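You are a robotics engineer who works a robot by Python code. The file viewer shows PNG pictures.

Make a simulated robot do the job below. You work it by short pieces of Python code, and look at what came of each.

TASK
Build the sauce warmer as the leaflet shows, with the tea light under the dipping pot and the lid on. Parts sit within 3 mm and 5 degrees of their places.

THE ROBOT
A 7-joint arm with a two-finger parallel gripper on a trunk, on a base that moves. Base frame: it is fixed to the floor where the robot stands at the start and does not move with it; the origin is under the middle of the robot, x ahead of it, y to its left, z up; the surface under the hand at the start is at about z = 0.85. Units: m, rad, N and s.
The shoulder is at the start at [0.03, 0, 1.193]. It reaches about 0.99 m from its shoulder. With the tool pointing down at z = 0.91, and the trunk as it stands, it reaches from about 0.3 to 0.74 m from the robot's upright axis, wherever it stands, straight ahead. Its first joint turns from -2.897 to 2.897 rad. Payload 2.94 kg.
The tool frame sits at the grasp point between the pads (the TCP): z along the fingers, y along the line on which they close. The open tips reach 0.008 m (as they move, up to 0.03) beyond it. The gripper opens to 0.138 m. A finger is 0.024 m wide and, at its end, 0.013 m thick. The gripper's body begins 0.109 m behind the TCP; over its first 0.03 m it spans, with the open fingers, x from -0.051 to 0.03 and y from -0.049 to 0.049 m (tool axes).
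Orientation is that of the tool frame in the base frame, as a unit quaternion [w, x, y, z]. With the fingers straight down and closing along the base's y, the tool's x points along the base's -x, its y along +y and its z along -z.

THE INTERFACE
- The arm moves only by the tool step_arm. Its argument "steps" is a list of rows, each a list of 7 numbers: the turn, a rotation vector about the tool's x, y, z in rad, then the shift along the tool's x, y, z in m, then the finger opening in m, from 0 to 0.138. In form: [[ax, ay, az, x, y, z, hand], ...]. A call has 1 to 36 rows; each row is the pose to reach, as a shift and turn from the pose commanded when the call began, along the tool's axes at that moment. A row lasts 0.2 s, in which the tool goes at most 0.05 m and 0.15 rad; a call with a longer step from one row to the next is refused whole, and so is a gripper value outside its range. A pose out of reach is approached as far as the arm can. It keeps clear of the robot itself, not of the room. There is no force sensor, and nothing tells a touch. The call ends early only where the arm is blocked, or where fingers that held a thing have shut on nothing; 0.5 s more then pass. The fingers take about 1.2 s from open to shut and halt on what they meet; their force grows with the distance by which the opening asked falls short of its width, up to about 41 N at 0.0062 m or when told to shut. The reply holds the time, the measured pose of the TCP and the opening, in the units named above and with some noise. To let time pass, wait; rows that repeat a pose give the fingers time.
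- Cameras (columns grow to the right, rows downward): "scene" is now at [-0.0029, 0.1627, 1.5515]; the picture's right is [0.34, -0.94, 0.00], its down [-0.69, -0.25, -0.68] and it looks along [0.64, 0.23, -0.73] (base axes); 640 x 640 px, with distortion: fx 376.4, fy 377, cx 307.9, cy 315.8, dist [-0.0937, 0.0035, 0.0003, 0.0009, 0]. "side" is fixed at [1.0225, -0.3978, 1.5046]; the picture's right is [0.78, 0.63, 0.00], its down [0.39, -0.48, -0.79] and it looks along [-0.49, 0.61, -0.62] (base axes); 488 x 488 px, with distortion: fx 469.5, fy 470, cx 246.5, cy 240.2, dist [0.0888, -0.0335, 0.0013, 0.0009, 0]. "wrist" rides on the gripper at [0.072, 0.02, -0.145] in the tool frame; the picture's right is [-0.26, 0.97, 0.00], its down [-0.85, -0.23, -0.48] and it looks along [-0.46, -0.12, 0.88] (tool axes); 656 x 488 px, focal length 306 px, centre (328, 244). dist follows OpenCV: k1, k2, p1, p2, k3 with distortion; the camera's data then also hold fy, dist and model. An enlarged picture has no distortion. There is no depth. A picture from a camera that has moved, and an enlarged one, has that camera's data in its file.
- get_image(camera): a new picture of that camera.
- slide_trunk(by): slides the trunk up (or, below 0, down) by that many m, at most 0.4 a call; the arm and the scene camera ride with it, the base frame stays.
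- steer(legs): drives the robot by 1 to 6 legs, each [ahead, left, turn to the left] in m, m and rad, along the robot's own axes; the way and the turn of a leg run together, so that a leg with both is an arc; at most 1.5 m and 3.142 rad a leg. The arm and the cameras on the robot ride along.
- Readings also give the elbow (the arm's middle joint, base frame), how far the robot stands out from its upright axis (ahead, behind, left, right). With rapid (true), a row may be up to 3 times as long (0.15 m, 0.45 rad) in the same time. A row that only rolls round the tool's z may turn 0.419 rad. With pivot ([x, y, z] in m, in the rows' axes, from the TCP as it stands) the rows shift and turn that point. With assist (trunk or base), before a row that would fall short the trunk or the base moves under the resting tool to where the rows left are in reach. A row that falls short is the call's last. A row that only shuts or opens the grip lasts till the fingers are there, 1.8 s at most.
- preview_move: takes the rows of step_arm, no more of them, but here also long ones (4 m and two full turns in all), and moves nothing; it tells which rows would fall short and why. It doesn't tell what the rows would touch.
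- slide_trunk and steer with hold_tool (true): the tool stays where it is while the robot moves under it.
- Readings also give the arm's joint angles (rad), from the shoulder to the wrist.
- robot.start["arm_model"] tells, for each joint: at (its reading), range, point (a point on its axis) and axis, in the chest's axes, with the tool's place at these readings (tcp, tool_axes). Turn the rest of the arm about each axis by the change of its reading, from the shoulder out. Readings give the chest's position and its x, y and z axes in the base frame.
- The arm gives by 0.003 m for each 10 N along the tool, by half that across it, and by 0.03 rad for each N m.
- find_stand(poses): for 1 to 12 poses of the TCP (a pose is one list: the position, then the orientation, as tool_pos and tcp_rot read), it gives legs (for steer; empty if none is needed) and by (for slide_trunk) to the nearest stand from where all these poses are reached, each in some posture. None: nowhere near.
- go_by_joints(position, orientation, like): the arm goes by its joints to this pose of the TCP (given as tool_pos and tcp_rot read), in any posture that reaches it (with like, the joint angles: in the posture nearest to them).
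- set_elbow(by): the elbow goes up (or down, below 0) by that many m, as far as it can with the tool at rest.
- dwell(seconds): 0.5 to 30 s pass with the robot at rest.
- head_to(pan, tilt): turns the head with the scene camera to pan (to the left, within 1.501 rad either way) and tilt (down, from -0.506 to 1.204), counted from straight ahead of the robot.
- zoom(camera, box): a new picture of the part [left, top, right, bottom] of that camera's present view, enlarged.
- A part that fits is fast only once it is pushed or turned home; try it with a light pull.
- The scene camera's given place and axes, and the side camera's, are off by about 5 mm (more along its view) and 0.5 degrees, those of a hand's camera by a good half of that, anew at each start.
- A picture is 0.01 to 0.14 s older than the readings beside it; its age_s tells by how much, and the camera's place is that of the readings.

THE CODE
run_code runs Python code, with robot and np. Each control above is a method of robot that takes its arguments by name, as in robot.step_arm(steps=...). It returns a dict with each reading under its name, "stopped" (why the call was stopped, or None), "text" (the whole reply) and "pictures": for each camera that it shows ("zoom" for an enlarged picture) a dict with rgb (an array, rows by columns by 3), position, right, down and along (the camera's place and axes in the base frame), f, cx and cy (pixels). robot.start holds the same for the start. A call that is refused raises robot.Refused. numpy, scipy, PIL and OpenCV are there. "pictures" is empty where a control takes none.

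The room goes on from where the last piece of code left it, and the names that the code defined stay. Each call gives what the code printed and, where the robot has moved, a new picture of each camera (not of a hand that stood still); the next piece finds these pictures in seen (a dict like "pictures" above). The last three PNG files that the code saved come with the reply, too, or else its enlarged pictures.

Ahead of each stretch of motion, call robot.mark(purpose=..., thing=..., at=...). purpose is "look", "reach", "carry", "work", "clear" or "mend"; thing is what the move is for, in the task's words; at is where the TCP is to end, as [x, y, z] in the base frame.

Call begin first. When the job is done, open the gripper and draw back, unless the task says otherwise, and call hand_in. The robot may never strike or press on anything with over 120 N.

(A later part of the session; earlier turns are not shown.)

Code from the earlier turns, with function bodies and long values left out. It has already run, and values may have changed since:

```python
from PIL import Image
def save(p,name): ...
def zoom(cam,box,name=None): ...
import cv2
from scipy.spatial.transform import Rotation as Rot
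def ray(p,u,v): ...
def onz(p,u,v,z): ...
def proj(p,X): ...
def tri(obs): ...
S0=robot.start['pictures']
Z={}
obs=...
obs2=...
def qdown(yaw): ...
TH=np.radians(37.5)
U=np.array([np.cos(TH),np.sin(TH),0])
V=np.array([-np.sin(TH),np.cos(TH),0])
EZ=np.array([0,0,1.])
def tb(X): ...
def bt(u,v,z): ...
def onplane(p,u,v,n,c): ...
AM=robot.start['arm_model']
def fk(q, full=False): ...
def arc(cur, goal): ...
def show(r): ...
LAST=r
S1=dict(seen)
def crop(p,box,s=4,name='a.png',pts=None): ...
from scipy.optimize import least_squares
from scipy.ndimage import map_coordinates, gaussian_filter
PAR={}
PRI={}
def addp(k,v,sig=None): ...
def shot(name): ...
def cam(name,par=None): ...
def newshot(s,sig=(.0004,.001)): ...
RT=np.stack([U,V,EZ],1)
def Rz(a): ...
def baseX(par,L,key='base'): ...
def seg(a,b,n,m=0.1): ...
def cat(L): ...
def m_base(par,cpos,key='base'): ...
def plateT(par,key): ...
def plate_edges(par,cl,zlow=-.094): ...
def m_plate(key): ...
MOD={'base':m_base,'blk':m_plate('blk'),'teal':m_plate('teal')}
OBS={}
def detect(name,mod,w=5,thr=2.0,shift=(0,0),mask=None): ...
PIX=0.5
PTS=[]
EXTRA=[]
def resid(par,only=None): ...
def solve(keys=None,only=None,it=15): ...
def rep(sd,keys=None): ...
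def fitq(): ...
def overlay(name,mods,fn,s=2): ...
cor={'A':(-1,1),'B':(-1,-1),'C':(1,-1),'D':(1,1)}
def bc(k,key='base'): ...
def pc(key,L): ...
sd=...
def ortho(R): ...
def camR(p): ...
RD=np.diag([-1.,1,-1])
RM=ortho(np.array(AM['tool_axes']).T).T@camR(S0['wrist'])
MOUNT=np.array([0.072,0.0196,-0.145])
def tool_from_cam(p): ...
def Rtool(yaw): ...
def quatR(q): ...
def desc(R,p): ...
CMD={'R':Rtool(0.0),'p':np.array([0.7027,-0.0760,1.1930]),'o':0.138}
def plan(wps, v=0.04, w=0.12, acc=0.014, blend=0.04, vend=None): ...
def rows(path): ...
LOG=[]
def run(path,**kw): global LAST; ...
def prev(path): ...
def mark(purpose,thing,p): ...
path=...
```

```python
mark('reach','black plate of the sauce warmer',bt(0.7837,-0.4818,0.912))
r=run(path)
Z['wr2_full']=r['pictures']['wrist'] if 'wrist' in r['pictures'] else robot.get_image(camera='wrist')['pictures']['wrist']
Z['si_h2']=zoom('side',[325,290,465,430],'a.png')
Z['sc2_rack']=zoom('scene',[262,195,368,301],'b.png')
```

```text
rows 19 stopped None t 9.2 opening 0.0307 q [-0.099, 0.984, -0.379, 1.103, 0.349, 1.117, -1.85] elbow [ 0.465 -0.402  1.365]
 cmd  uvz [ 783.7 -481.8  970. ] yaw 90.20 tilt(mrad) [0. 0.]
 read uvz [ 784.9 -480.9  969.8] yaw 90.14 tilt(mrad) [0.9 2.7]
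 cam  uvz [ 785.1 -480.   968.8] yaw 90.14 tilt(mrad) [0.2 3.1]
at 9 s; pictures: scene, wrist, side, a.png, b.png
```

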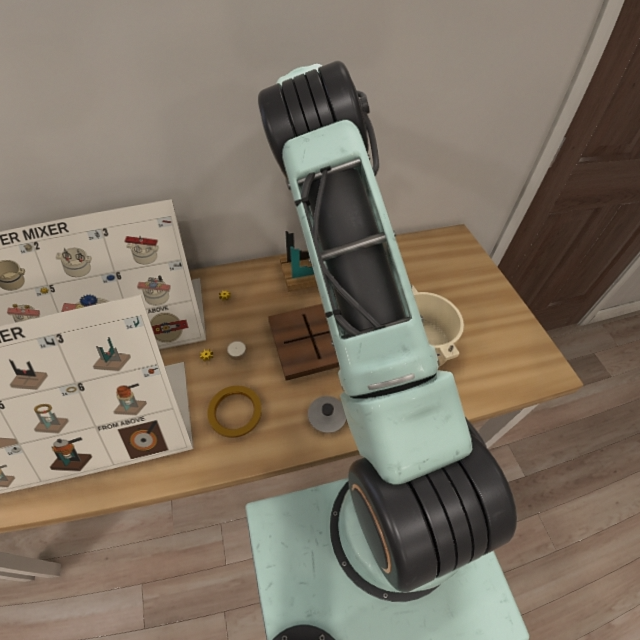

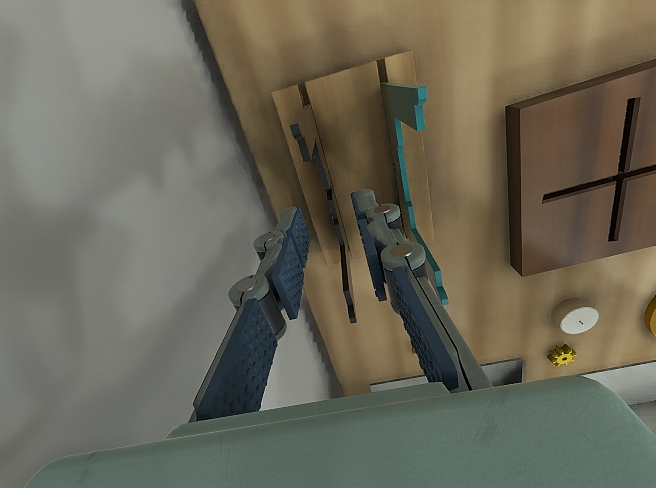

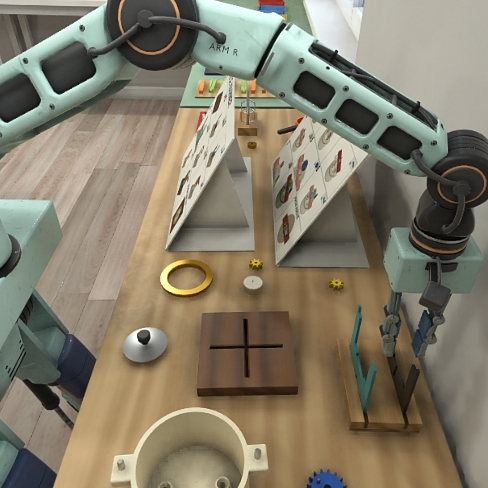

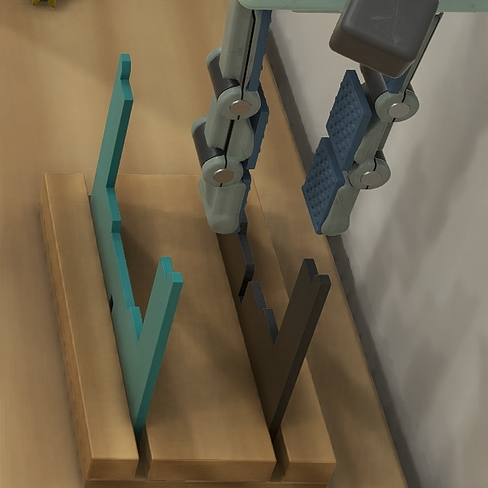

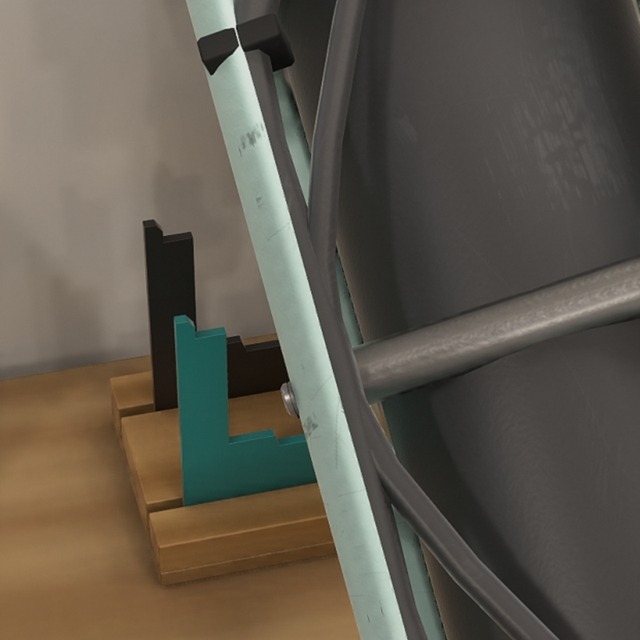

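```python
Z['wr2_rack']=zoom('wrist',[180,70,530,330])
Z['wr2_base']=zoom('wrist',[356,55,656,278])
Z['wr2_f']=zoom('wrist',[220,170,440,334],'c.png')
for s in ['wr','wr1','sc','sc1']:
    PRI['n'+s]=(np.zeros(6),np.array([.0008]*3+[.0015]*3))
newshot('wr2',(.0008,.0015))
def track(shotname,pairs,ws=(12,6,3),keys=None):
    for w in ws:
        for n,m,*mk in pairs: detect(n,m,w,mask=mk[0] if mk else None)
        names={p[0] for p in pairs}
        sd=solve(keys or ['n'+shotname],only=lambda n,m:n in names,it=10)
    return sd
track('wr2',[('wr2_rack','blk'),('wr2_rack','teal'),('wr2_base','base')],ws=(6,4,2.5))
sd=solve(it=8);rep(sd);fitq()
overlay('wr2_rack',['blk','teal'],'a.png');overlay('wr2_base',['base'],'b.png')
```

```text
wr [-2.3  0.2 -2.  -2.9 -0.9 -3.6] +- [0.9 1.3 2.  1.6 1.8 2. ]
sc [ 2.9  2.1  3.1  1.8 -2.5 -3.9] +- [1.7 1.9 2.3 1.8 2.  2. ]
si [-2.9  2.   5.1  0.8  0.8  3.2] +- [2.  2.1 2.3 1.9 2.4 2.1]
nwr [ 0.1 -0.2 -0.5 -0.1 -0.2 -0.1] +- [0.7 0.7 0.7 1.2 1.2 1.1]
nwr1 [-0.2  0.3 -0.  -0.7  0.  -0. ] +- [0.7 0.7 0.6 1.2 1.2 1. ]
nsc [ 0.2 -0.2  0.4  0.4 -0.1  0. ] +- [0.7 0.7 0.7 1.2 1.2 1.2]
nsc1 [-0.   0.3 -0.4 -0.3 -0.  -0.2] +- [0.7 0.7 0.7 1.2 1.2 1.2]
base [ 553.6 -426.   875.2   44.5] +- [0.7 0.8 2.3 2.2]
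bdim [77.8 60.8  4.4] +- [0.2 0.2 0.1]
pdim [59.8 41.2  9.  67.2 73.2  1.9] +- [0.2 0.1 0.2 0.3 0.3 0.1]
blk [ 783.3 -481.9  974.    -0.7   -0.2    3.3] +- [0.9 0.9 2.3 2.9 1.9 2.4]
teal [ 727.5 -482.   974.     1.1    0.2    3.1] +- [0.8 0.9 2.2 3.2 1.9 2.5]
nwr2 [-0.2 -0.1  0.4  0.3  0.  -0.4] +- [0.8 0.7 0.7 1.4 1.4 1.2]
sc_base base 116 0.53 | sc_rack blk 62 0.09 | sc_rack teal 63 0.07 | si_base base 116 0.43 | si_rack blk 63 0.12 | si_rack teal 62 0.06 | wr_base base 116 0.37 | wr_rack blk 44 0.09 | wr_rack teal 50 0.09 | wr1_base base 103 0.18 | wr1_rack blk 63 0.18 | wr1_rack teal 64 0.15 | sc1_base base 107 0.29 | sc1_rack blk 61 0.21 | sc1_rack teal 64 0.2 | wr2_rack blk 49 0.37 | wr2_rack teal 11 2.13 | wr2_base base 26 0.23 |
at 9 s; pictures: c.png, a.png, b.png
```

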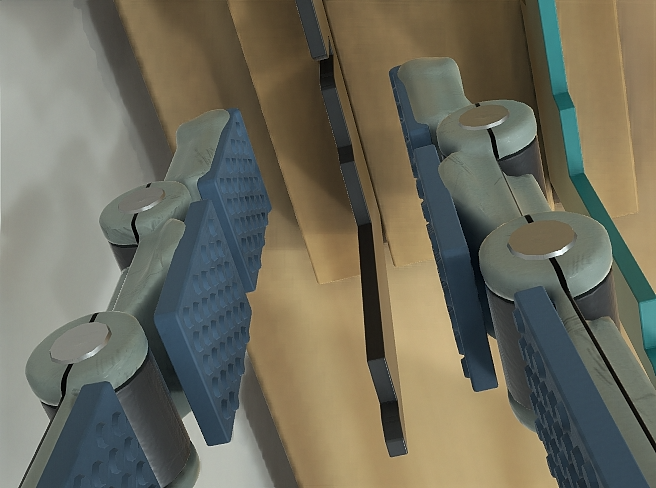

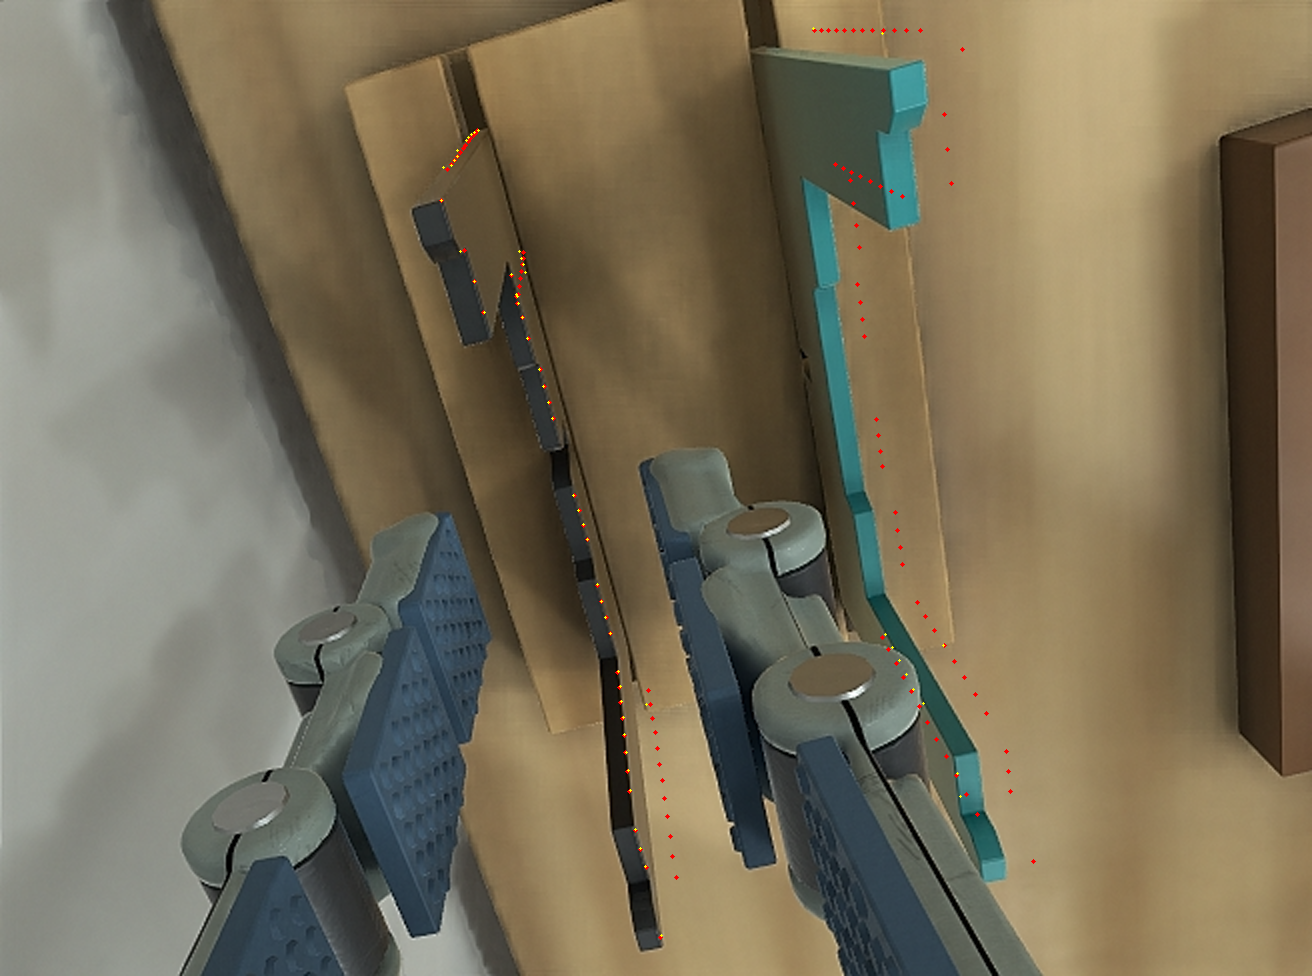

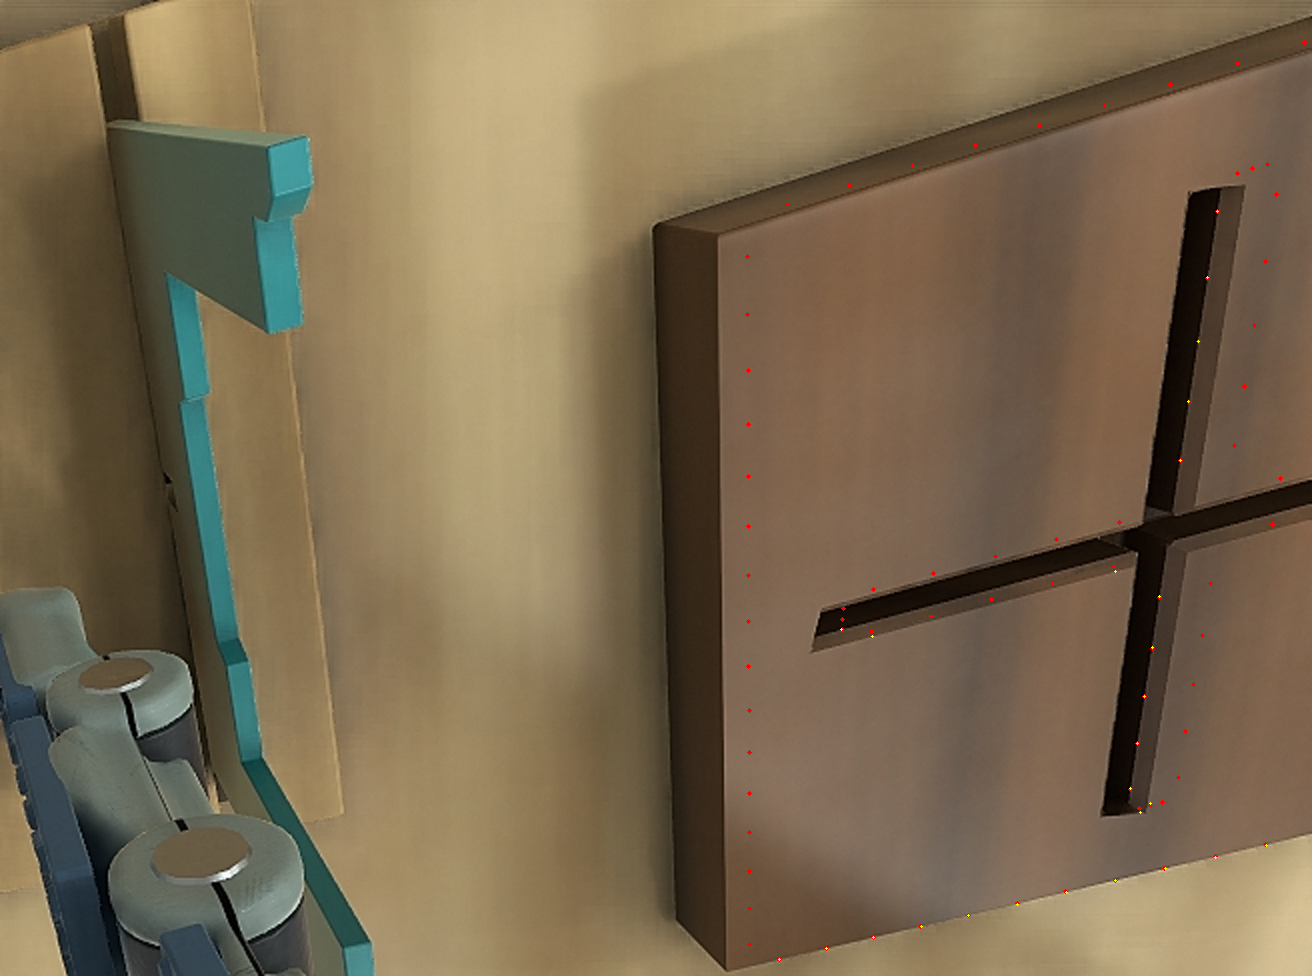

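```python
for k in [k for k in OBS if k[0].startswith('wr2')]: del OBS[k]
PTS+= [('wr2_rack',pc('teal',[-.058,0,0]),454,40,4),('wr2_rack',pc('teal',[.058,0,0]),496,434,4),('wr2_rack',pc('blk',[-.058,0,0]),216.5,111,4),('wr2_rack',pc('blk',[.058,0,0]),325,469,4),
('wr2_base',bc('C'),359.5,118,2),('wr2_base',bc('D'),363.5,485.5,2)]
sd=solve(it=15);rep(sd,['wr','nwr2','base'])
track('wr2',[('wr2_rack','blk'),('wr2_rack','teal'),('wr2_base','base')],ws=(5,3,2.5))
sd=solve(it=15);rep(sd);fitq()
overlay('wr2_rack',['blk','teal'],'a.png');overlay('wr2_base',['base'],'b.png')
Rt,pt=tool_from_cam(Z['wr2_f'])
for nm,w_,s_ in [('capL1',(140,200),(372,179)),('capL2',(79,342),(400,111)),('capR1',(483,116),(223,176)),('capR2',(541,238),(239,107)),('tipL near',(240,110),(318,235)),('tipL far',(270,208),(303,192))]:
    X,e=tri([(cam('wr2_f'),*w_),(cam('si_h2'),*s_)]);print(nm,np.round(tb(X)*1000,1),e,np.round(Rt.T@(X-pt)*1000,1))
```

```text
wr [-0.6 -0.1 -2.5 -3.1 -0.6 -3.8] +- [1.  1.3 2.  1.7 1.9 2.1]
nwr2 [ 0.2 -0.1 -0.4  0.   0.3 -0.1] +- [0.8 0.7 0.7 1.4 1.4 1.4]
base [ 554.7 -424.3  874.3   45. ] +- [0.8 0.8 2.3 2.2]
wr [-0.4 -0.3 -2.5 -3.6 -0.7 -4.1] +- [0.9 1.2 2.  1.4 1.6 2. ]
sc [ 1.1  2.1  2.7  1.8 -3.  -4.3] +- [1.7 1.9 2.3 1.8 2.  2. ]
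si [-1.5  1.2  5.8  0.8  0.5  2.9] +- [1.9 2.1 2.3 1.9 2.3 2. ]
nwr [-0.1 -0.6 -0.5  0.8 -0.3 -0.2] +- [0.7 0.7 0.7 1.2 1.2 1. ]
nwr1 [-0.2  0.7  0.7 -1.   0.   0.2] +- [0.7 0.7 0.6 1.2 1.2 1. ]
nsc [ 0.  -0.1  0.2  0.3 -0.2  0. ] +- [0.7 0.7 0.7 1.2 1.2 1.2]
nsc1 [ 0.   0.2 -0.2 -0.2  0.1 -0.2] +- [0.7 0.7 0.7 1.2 1.2 1.2]
base [ 554.8 -424.1  874.5   45.1] +- [0.7 0.8 2.2 2.2]
bdim [77.8 60.9  4.3] +- [0.2 0.2 0.1]
pdim [59.9 41.3  9.  67.3 73.3  1.9] +- [0.1 0.1 0.2 0.3 0.3 0.1]
blk [ 784.8 -480.   973.4   -0.3   -0.1    3.4] +- [0.9 0.9 2.2 2.6 1.8 2.4]
teal [ 728.9 -480.2  973.4    0.4   -0.1    3.4] +- [0.8 0.9 2.2 2.4 1.7 2.4]
nwr2 [ 0.2 -0.1 -0.4 -0.3  0.2 -0.6] +- [0.8 0.7 0.7 1.3 1.3 1.1]
sc_base base 116 0.5 | sc_rack blk 62 0.14 | sc_rack teal 63 0.13 | si_base base 116 0.42 | si_rack blk 63 0.09 | si_rack teal 62 0.08 | wr_base base 116 0.38 | wr_rack blk 44 0.06 | wr_rack teal 50 0.08 | wr1_base base 103 0.22 | wr1_rack blk 63 0.16 | wr1_rack teal 64 0.2 | sc1_base base 107 0.33 | sc1_rack blk 61 0.2 | sc1_rack teal 64 0.19 | wr2_rack blk 57 0.18 | wr2_rack teal 60 0.11 | wr2_base base 77 0.43 | 
capL1 [ 813.9 -493.2  979.4] [0.1, 0.1] [ 13.3 -28.7 -10.7]
capL2 [ 815.5 -492.7 1018.5] [0.2, 0.2] [ 12.7 -30.2 -49.9]
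capR1 [ 754.9 -493.4  979.8] [0.2, 0.2] [ 13.4  30.3 -11. ]
capR2 [ 754.  -493.1 1019.5] [0.3, 0.3] [ 13.   31.3 -50.7]
tipL near [ 800.6 -491.2  941.7] [0.7, 0.7] [ 11.2 -15.5  27. ]
tipL far [ 801.3 -466.5  939. ] [0.5, 0.5] [-13.5 -16.4  29.7]
at 9 s; pictures: a.png, b.png
```

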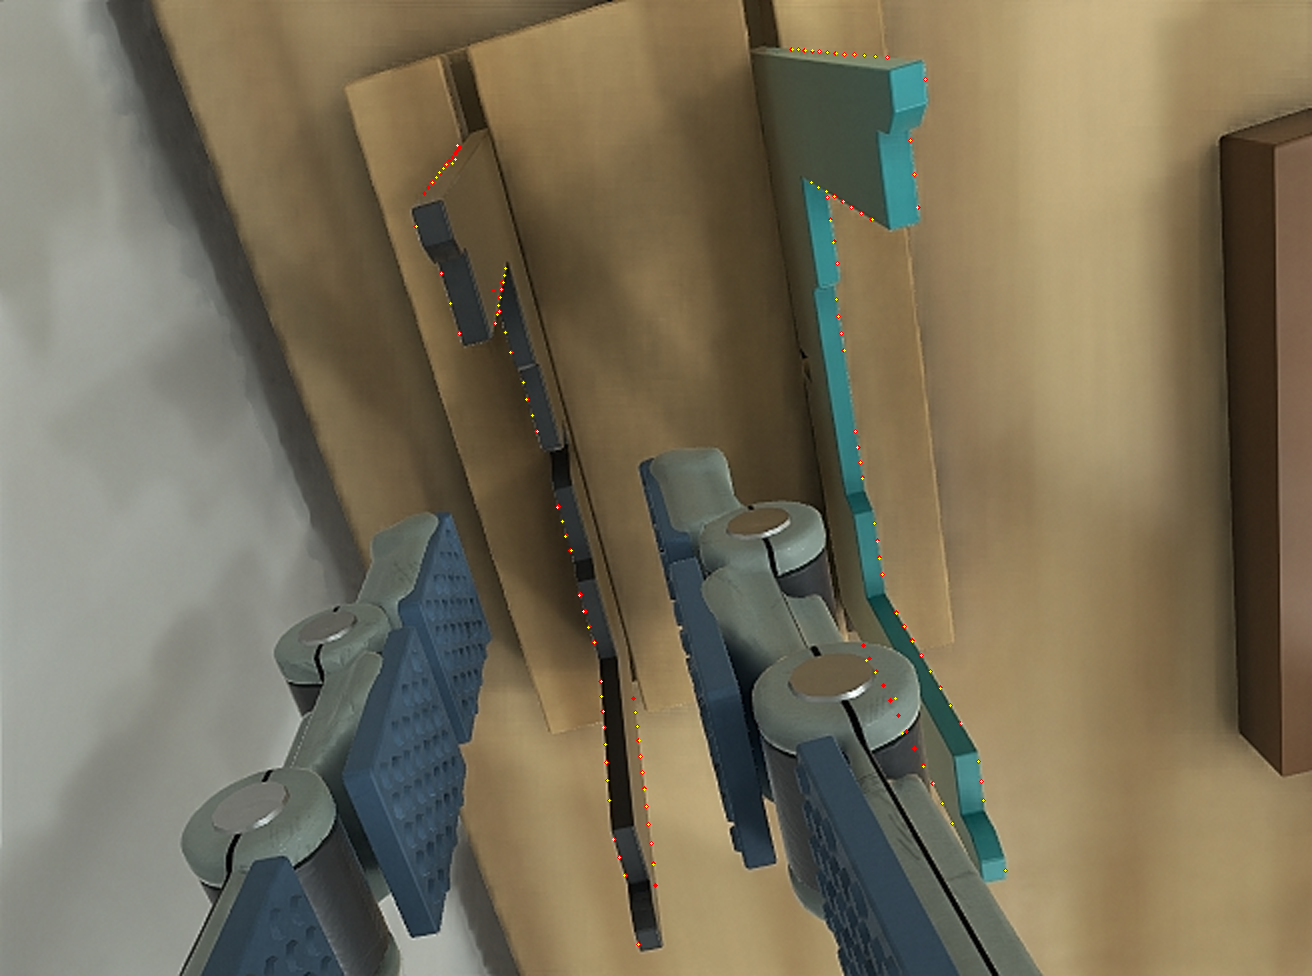

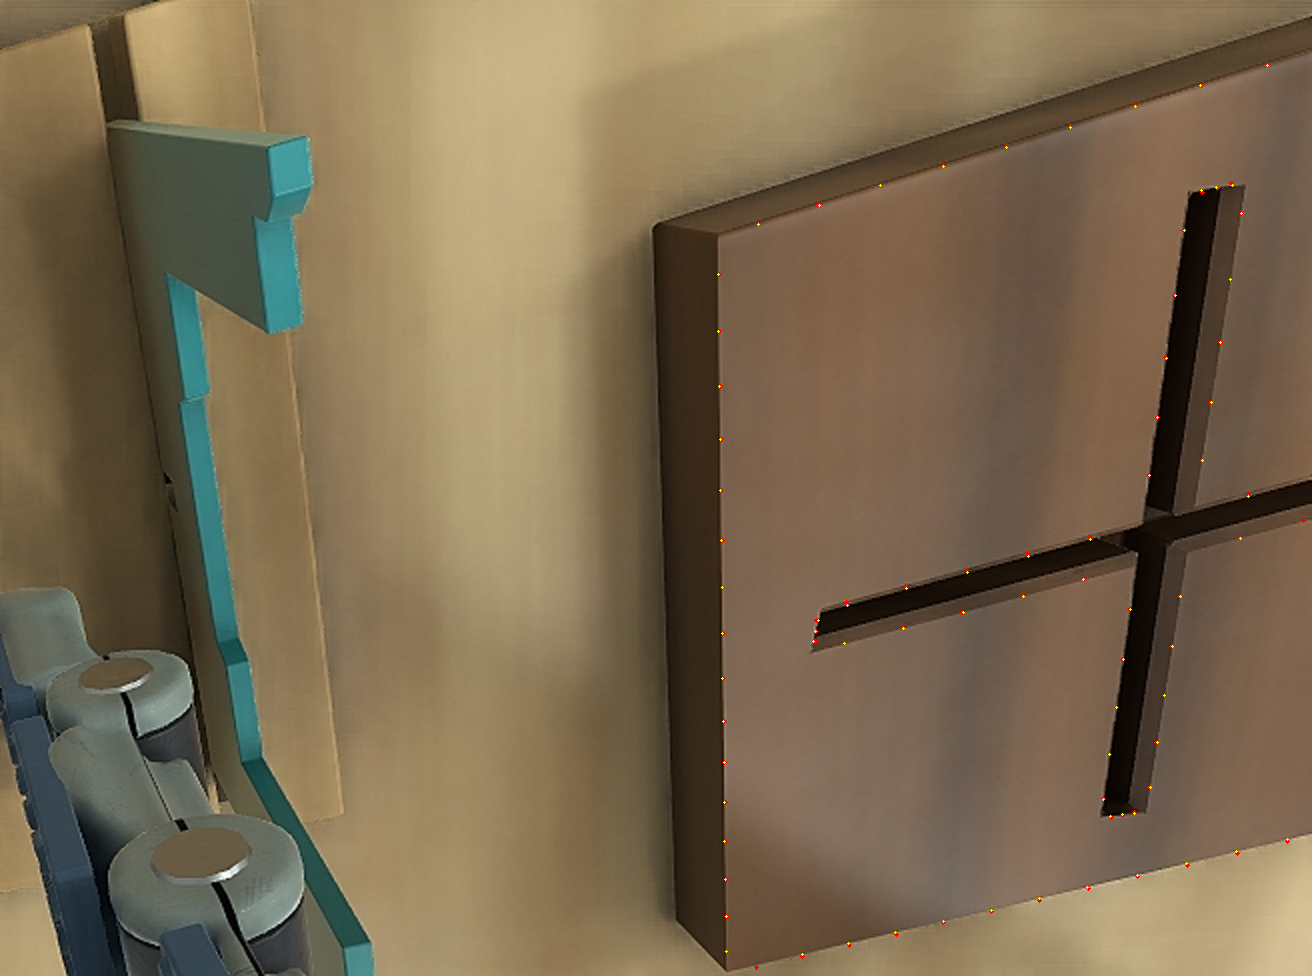

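```python
g=bt(0.7842,-0.4818,0.910)
mark('reach','black plate of the sauce warmer',g)
path=plan([(g,Rtool(90.25),0.02)],v=0.025,acc=0.01,vend=0.006)
path.append((g,Rtool(90.25),0.0))
r=run(path)
Z['wr3_rack']=zoom('wrist',[150,0,550,298],'a.png')
Z['wr3_base']=zoom('wrist',[356,55,656,278])
Z['si_h3']=zoom('side',[325,300,465,440],'b.png')
```

```text
rows 7 stopped None t 11.4 opening 0.004 q [-0.084, 1.072, -0.347, 1.105, 0.356, 1.025, -1.854] elbow [ 0.481 -0.404  1.337]
 cmd  uvz [ 784.2 -481.8  910. ] yaw 90.25 tilt(mrad) [0. 0.]
 read uvz [ 785.9 -481.7  909.5] yaw 90.04 tilt(mrad) [0.  4.5]
 cam  uvz [ 785.1 -480.   909.9] yaw 90.17 tilt(mrad) [-1.1  3.6]
at 11 s; pictures: scene, wrist, side, a.png, b.png
```

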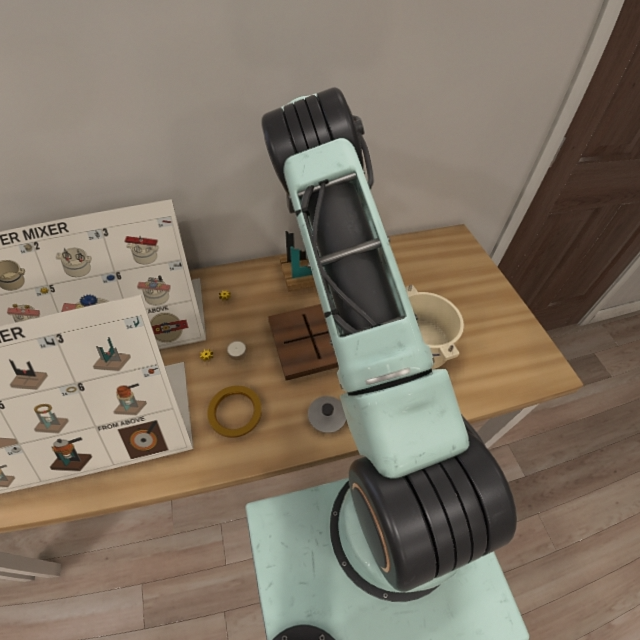

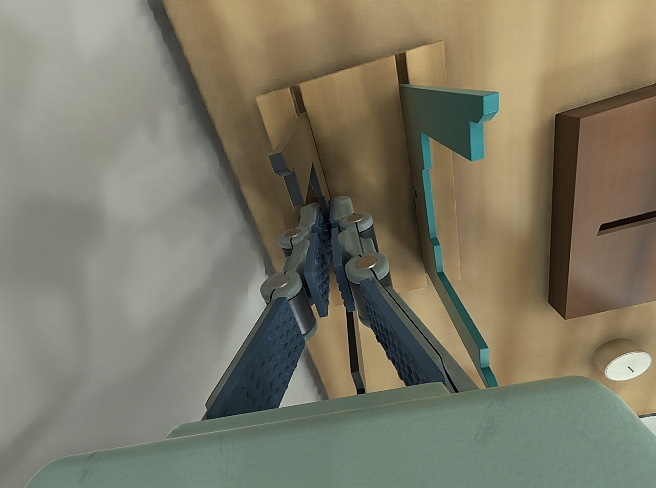

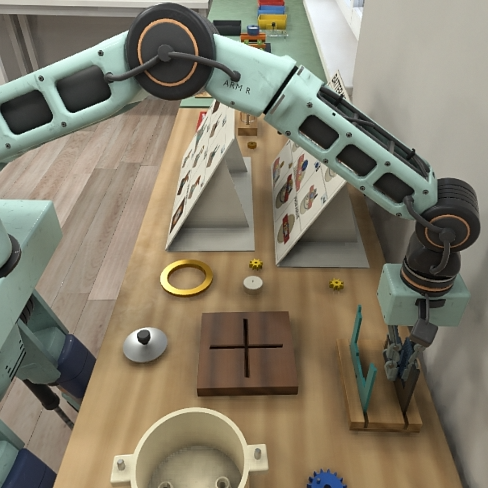

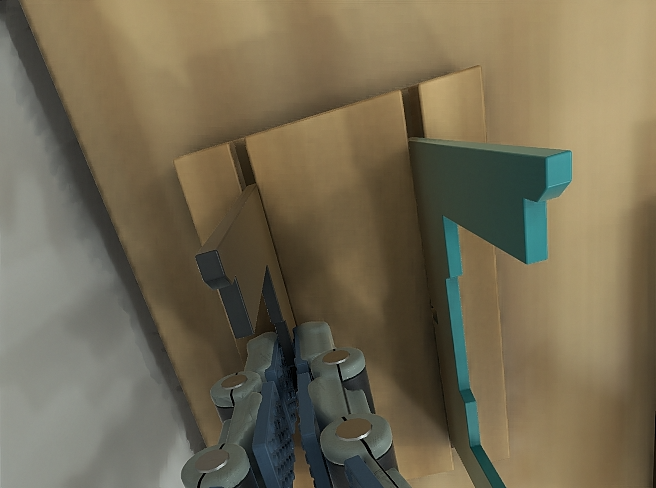

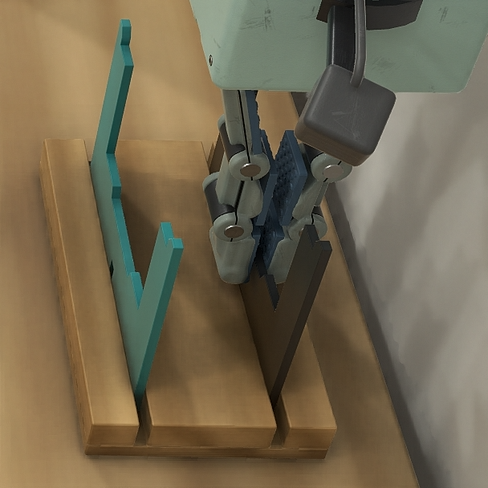

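```python
h=bt(0.5542,-0.4259,0.936)
mark('carry','black plate of the sauce warmer',bt(0.5542,-0.4259,0.914))
path=plan([(bt(0.7842,-0.4818,0.95),Rtool(90.25),0),(bt(0.7842,-0.4818,1.06),Rtool(90.25),0),(bt(0.69,-0.459,1.055),Rtool(91.2),0),(bt(0.5542,-0.4259,1.0),Rtool(92.6),0),(h,Rtool(92.6),0)],v=0.035,acc=0.008,blend=[0.01,0.04,0.04,0.05])
r=run(path)
Z['wr4_a']=zoom('wrist',[110,40,550,367],'a.png')
Z['si_h4']=zoom('side',[180,265,320,405],'b.png')
Z['sc4_a']=zoom('scene',[250,265,370,385],'c.png')
```

```text
rows 17 stopped None t 15.1 opening 0.004 q [-0.291, 0.524, -0.351, 2.121, 0.337, 0.552, -1.923] elbow [ 0.352 -0.374  1.49 ]
 cmd  uvz [ 554.2 -425.9  936. ] yaw 92.60 tilt(mrad) [0. 0.]
 read uvz [ 556.3 -424.9  935.3] yaw 92.70 tilt(mrad) [1.8 0.9]
 cam  uvz [ 555.  -423.8  935.2] yaw 92.63 tilt(mrad) [1.3 2.1]
at 15 s; pictures: scene, wrist, side, a.png, b.png, c.png
```

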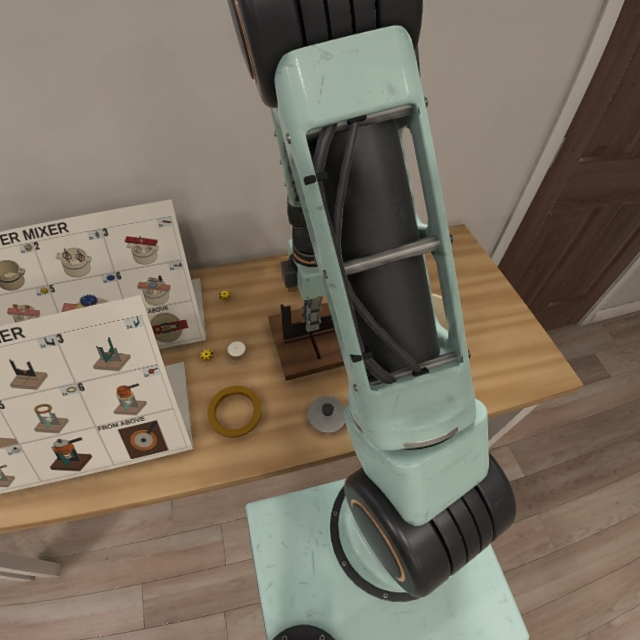

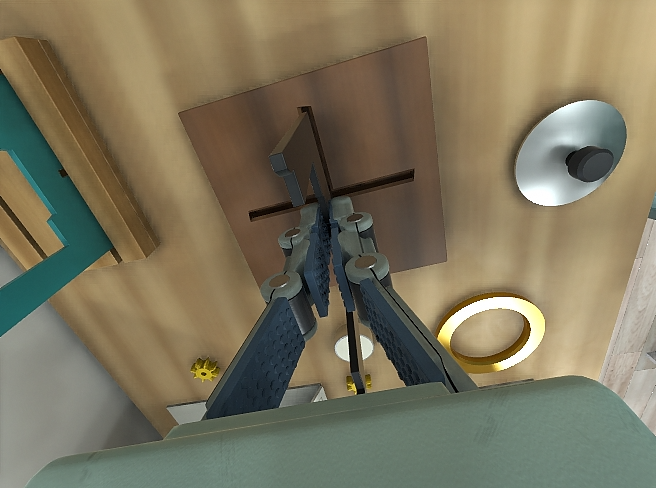

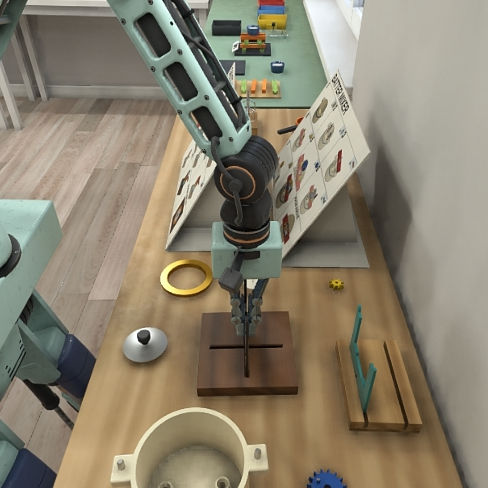

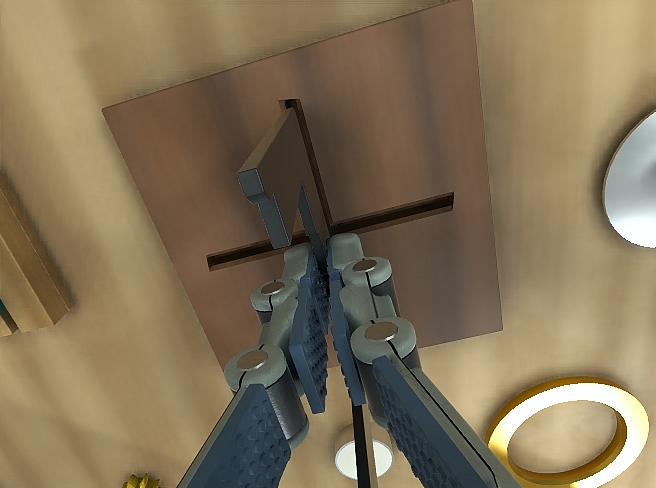

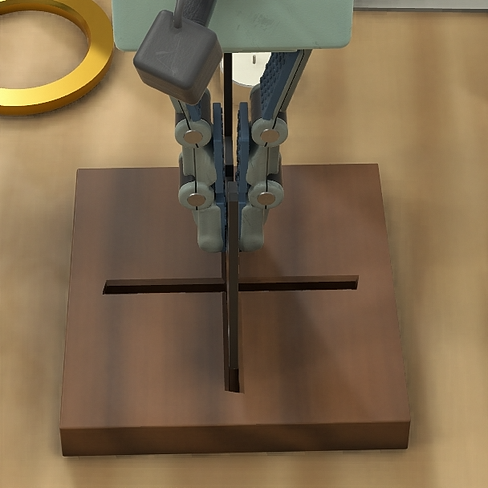

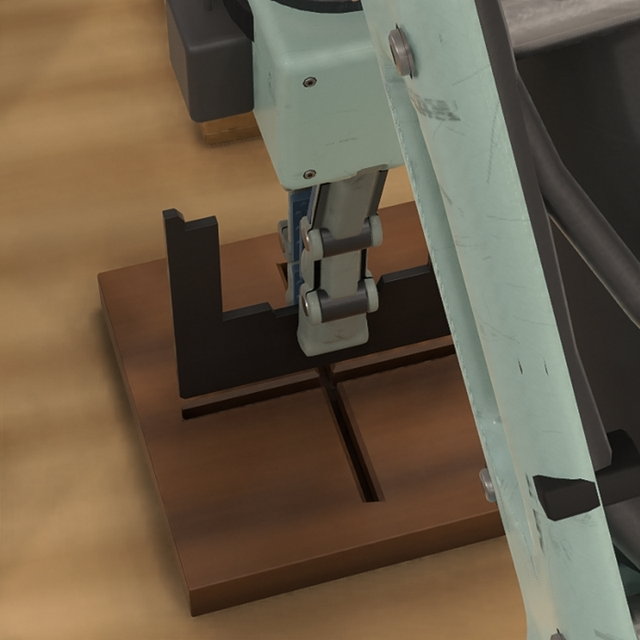

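```python
newshot('wr4',(.0008,.0015));newshot('sc4',(.0008,.0015))
addp('blk4',[0.5548,-0.4241,0.9994,0,0,np.radians(2.6)],[.01,.01,.01,.03,.03,.03]);MOD['blk4']=m_plate('blk4')
track('wr4',[('wr4_a','base')],ws=(7,4,2.5));track('sc4',[('sc4_a','base')],ws=(7,4,2.5))
sd=track('x',[('wr4_a','blk4'),('sc4_a','blk4'),('si_h4','blk4')],ws=(4,3,2),keys=['blk4','nwr4','nsc4']);rep(sd)
def relplate(key,basekey='base',H=.114):
    R,t=plateT(PAR,key);b=PAR[basekey];Rb=RT@Rz(b[3]);o=bt(*b[:3])
    for nm,L in [('bot+',[.06,0,-H]),('bot-',[-.06,0,-H]),('botc',[0,0,-H]),('top',[0,0,0])]:
        print(nm,np.round(Rb.T@(R@np.array(L)+t-o)*1000,2))
relplate('blk4');fitq()
overlay('wr4_a',['base','blk4'],'a.png');overlay('sc4_a',['base','blk4'],'b.png');overlay('si_h4',['base','blk4'],'c.png')
```

```text
blk4 [ 554.4 -423.2  999.7   -0.9   -2.9   44.5] +- [0.2 0.3 0.4 3.2 5.2 1.8]
nwr4 [-0.3  0.7 -0.2 -0.7  0.7  0.4] +- [0.2 0.3 0.3 1.3 1.1 1.2]
nsc4 [-0.   0.1  0.2 -0.3  0.4 -0.3] +- [0.6 0.7 0.7 0.8 0.8 1.3]
bot+ [-0.17 61.28 11.38]
bot- [ -0.25 -58.72  11.04]
botc [-0.21  1.28 11.21]
top [ -0.32   0.95 125.21]
sc_base base 116 0.5 | sc_rack blk 62 0.14 | sc_rack teal 63 0.13 | si_base base 116 0.42 | si_rack blk 63 0.09 | si_rack teal 62 0.08 | wr_base base 116 0.38 | wr_rack blk 44 0.06 | wr_rack teal 50 0.08 | wr1_base base 103 0.22 | wr1_rack blk 63 0.16 | wr1_rack teal 64 0.2 | sc1_base base 107 0.33 | sc1_rack blk 61 0.2 | sc1_rack teal 64 0.19 | wr2_rack blk 57 0.18 | wr2_rack teal 60 0.11 | wr2_base base 77 0.43 | wr4_a base 97 0.34 | sc4_a base 74 0.6 | wr4_a blk4 45 0.18 | sc4_a blk4 42 0.46 | si_h4 blk4 48 0.33 |
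at 15 s; pictures: a.png, b.png, c.png
```

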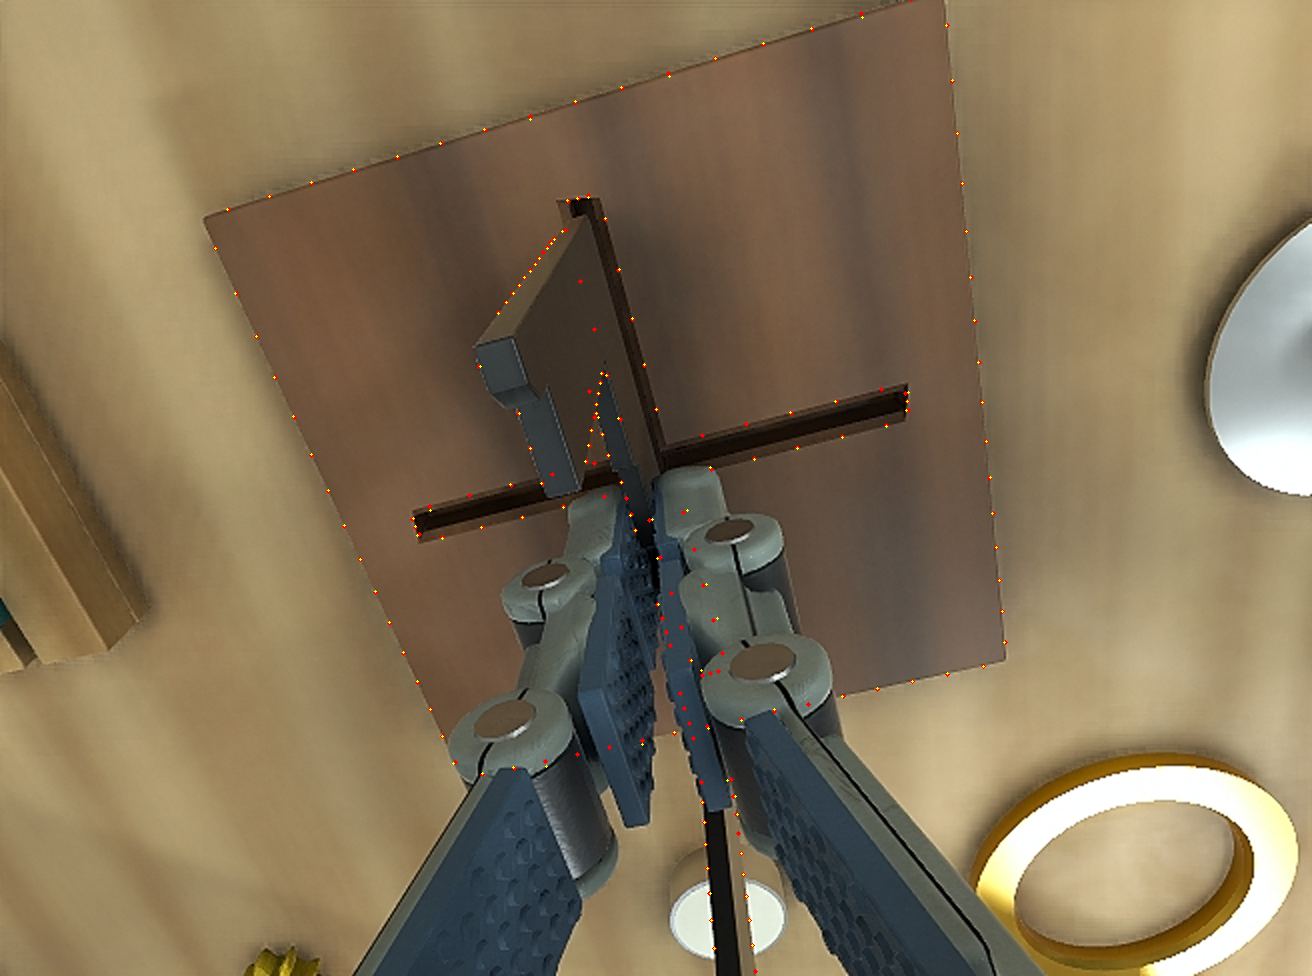

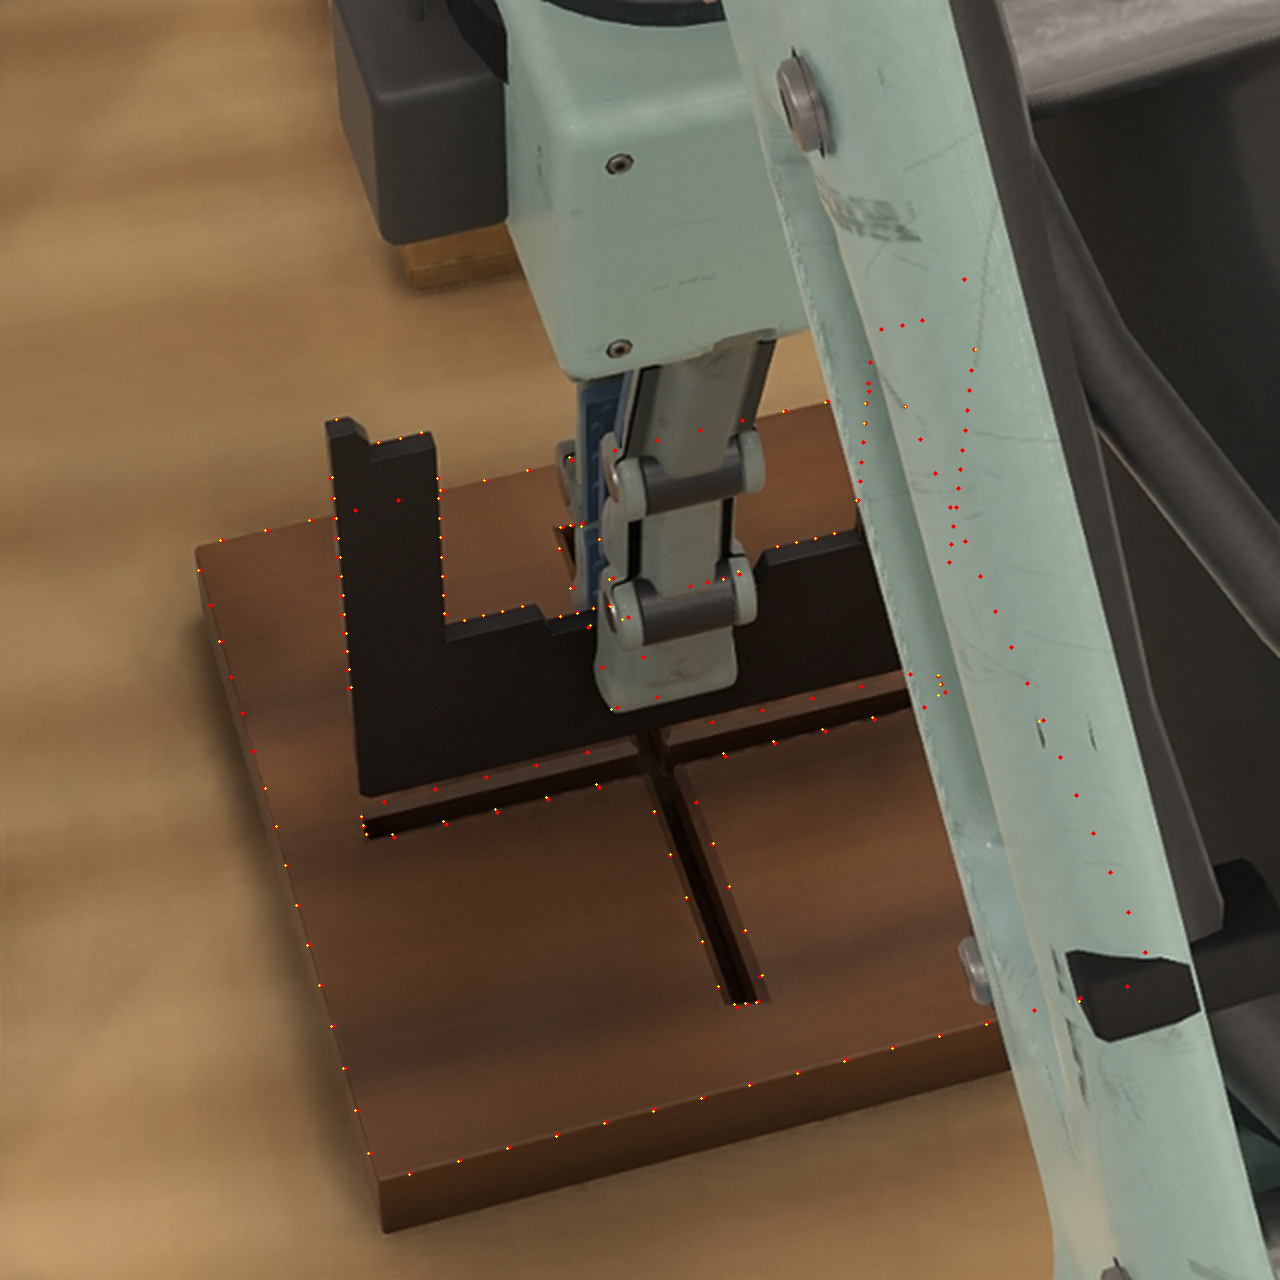

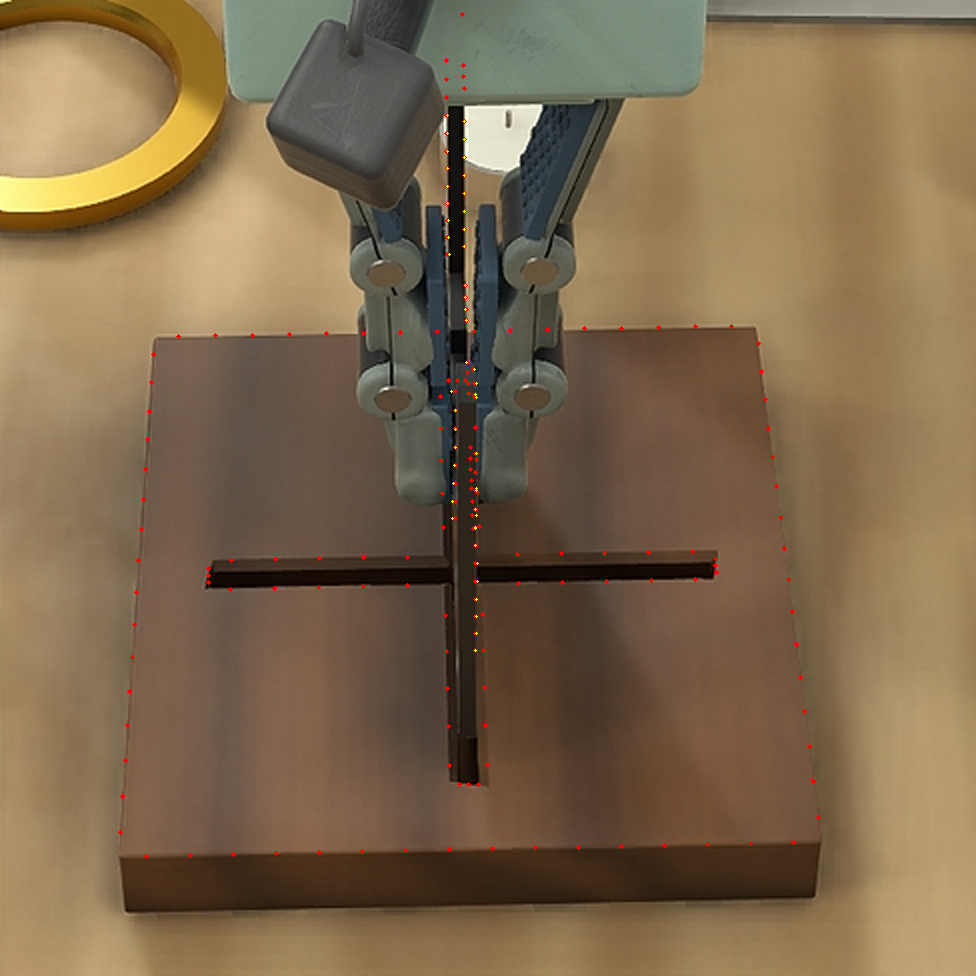

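```python
R_,t_=plateT(PAR,'blk4');n_=R_[:,1]
for uv in [(185,397.5),(260,382),(400,348),(179.5,395)]:
    X=onplane(cam('sc4_a'),*uv,n_,n_@t_+0.002);print(np.round(R_.T@(X-t_)*1000,1))
g=bt(0.5544,-0.4271,0.9118)
mark('work','press the black plate into the base slot',g)
path=plan([(bt(0.5544,-0.4271,0.931),Rtool(92.62),0),(g,Rtool(92.62),0)],v=0.005,acc=0.004,blend=0.002,w=0.1)
r=run(path)
def snap(i,wb=[110,40,550,367],sb=[180,265,320,405],cb=[250,265,370,385],sv=True):
    Z['wr%d_a'%i]=zoom('wrist',wb,'a.png' if sv else None);Z['si_h%d'%i]=zoom('side',sb,'b.png' if sv else None);Z['sc%d_a'%i]=zoom('scene',cb,'c.png' if sv else None)
    newshot('wr%d'%i,(.0008,.0015));newshot('sc%d'%i,(.0008,.0015))
snap(5)
addp('blk5',[0.5548,-0.4241,0.978,0,0,np.radians(2.6)],[.01,.01,.01,.03,.03,.03]);MOD['blk5']=m_plate('blk5')
track('wr5',[('wr5_a','base')],ws=(7,4,2.5));track('sc5',[('sc5_a','base')],ws=(7,4,2.5))
sd=track('x',[('wr5_a','blk5'),('sc5_a','blk5'),('si_h5','blk5')],ws=(5,3,2),keys=['blk5','nwr5','nsc5']);rep(sd);relplate('blk5')
```

```text
[  58.2    2.  -111.8]
[  27.7    2.  -113.6]
[ -30.5    2.  -113.4]
[  60.3    2.  -109.1]
rows 7 stopped None t 17.0 opening 0.004 q [-0.251, 0.574, -0.311, 2.126, 0.365, 0.49, -1.955] elbow [ 0.368 -0.375  1.477]
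 cmd  uvz [ 554.4 -427.1  911.8] yaw 92.62 tilt(mrad) [0. 0.]
 read uvz [ 555.1 -427.7  911.3] yaw 92.70 tilt(mrad) [ 2.7 -0.8]
 cam  uvz [ 555.1 -427.4  912.6] yaw 92.64 tilt(mrad) [ 2.5 -1.3]
blk5 [ 554.  -425.7  976.6   -4.    -3.    45.3] +- [0.2 0.3 0.4 3.3 5.3 1.9]
nwr5 [ 0.3  1.3  0.7 -1.   1.3  0.6] +- [0.2 0.3 0.2 1.3 1.2 1.2]
nsc5 [ 0.   0.   0.3 -0.2  0.2 -0.5] +- [0.7 0.7 0.7 0.8 0.8 1.3]
bot+ [ -0.41  58.81 -11.76]
bot- [ -0.4  -61.19 -12.11]
botc [ -0.41  -1.19 -11.93]
top [ -0.86  -1.53 102.06]
at 17 s; pictures: scene, wrist, side, a.png, b.png, c.png
```

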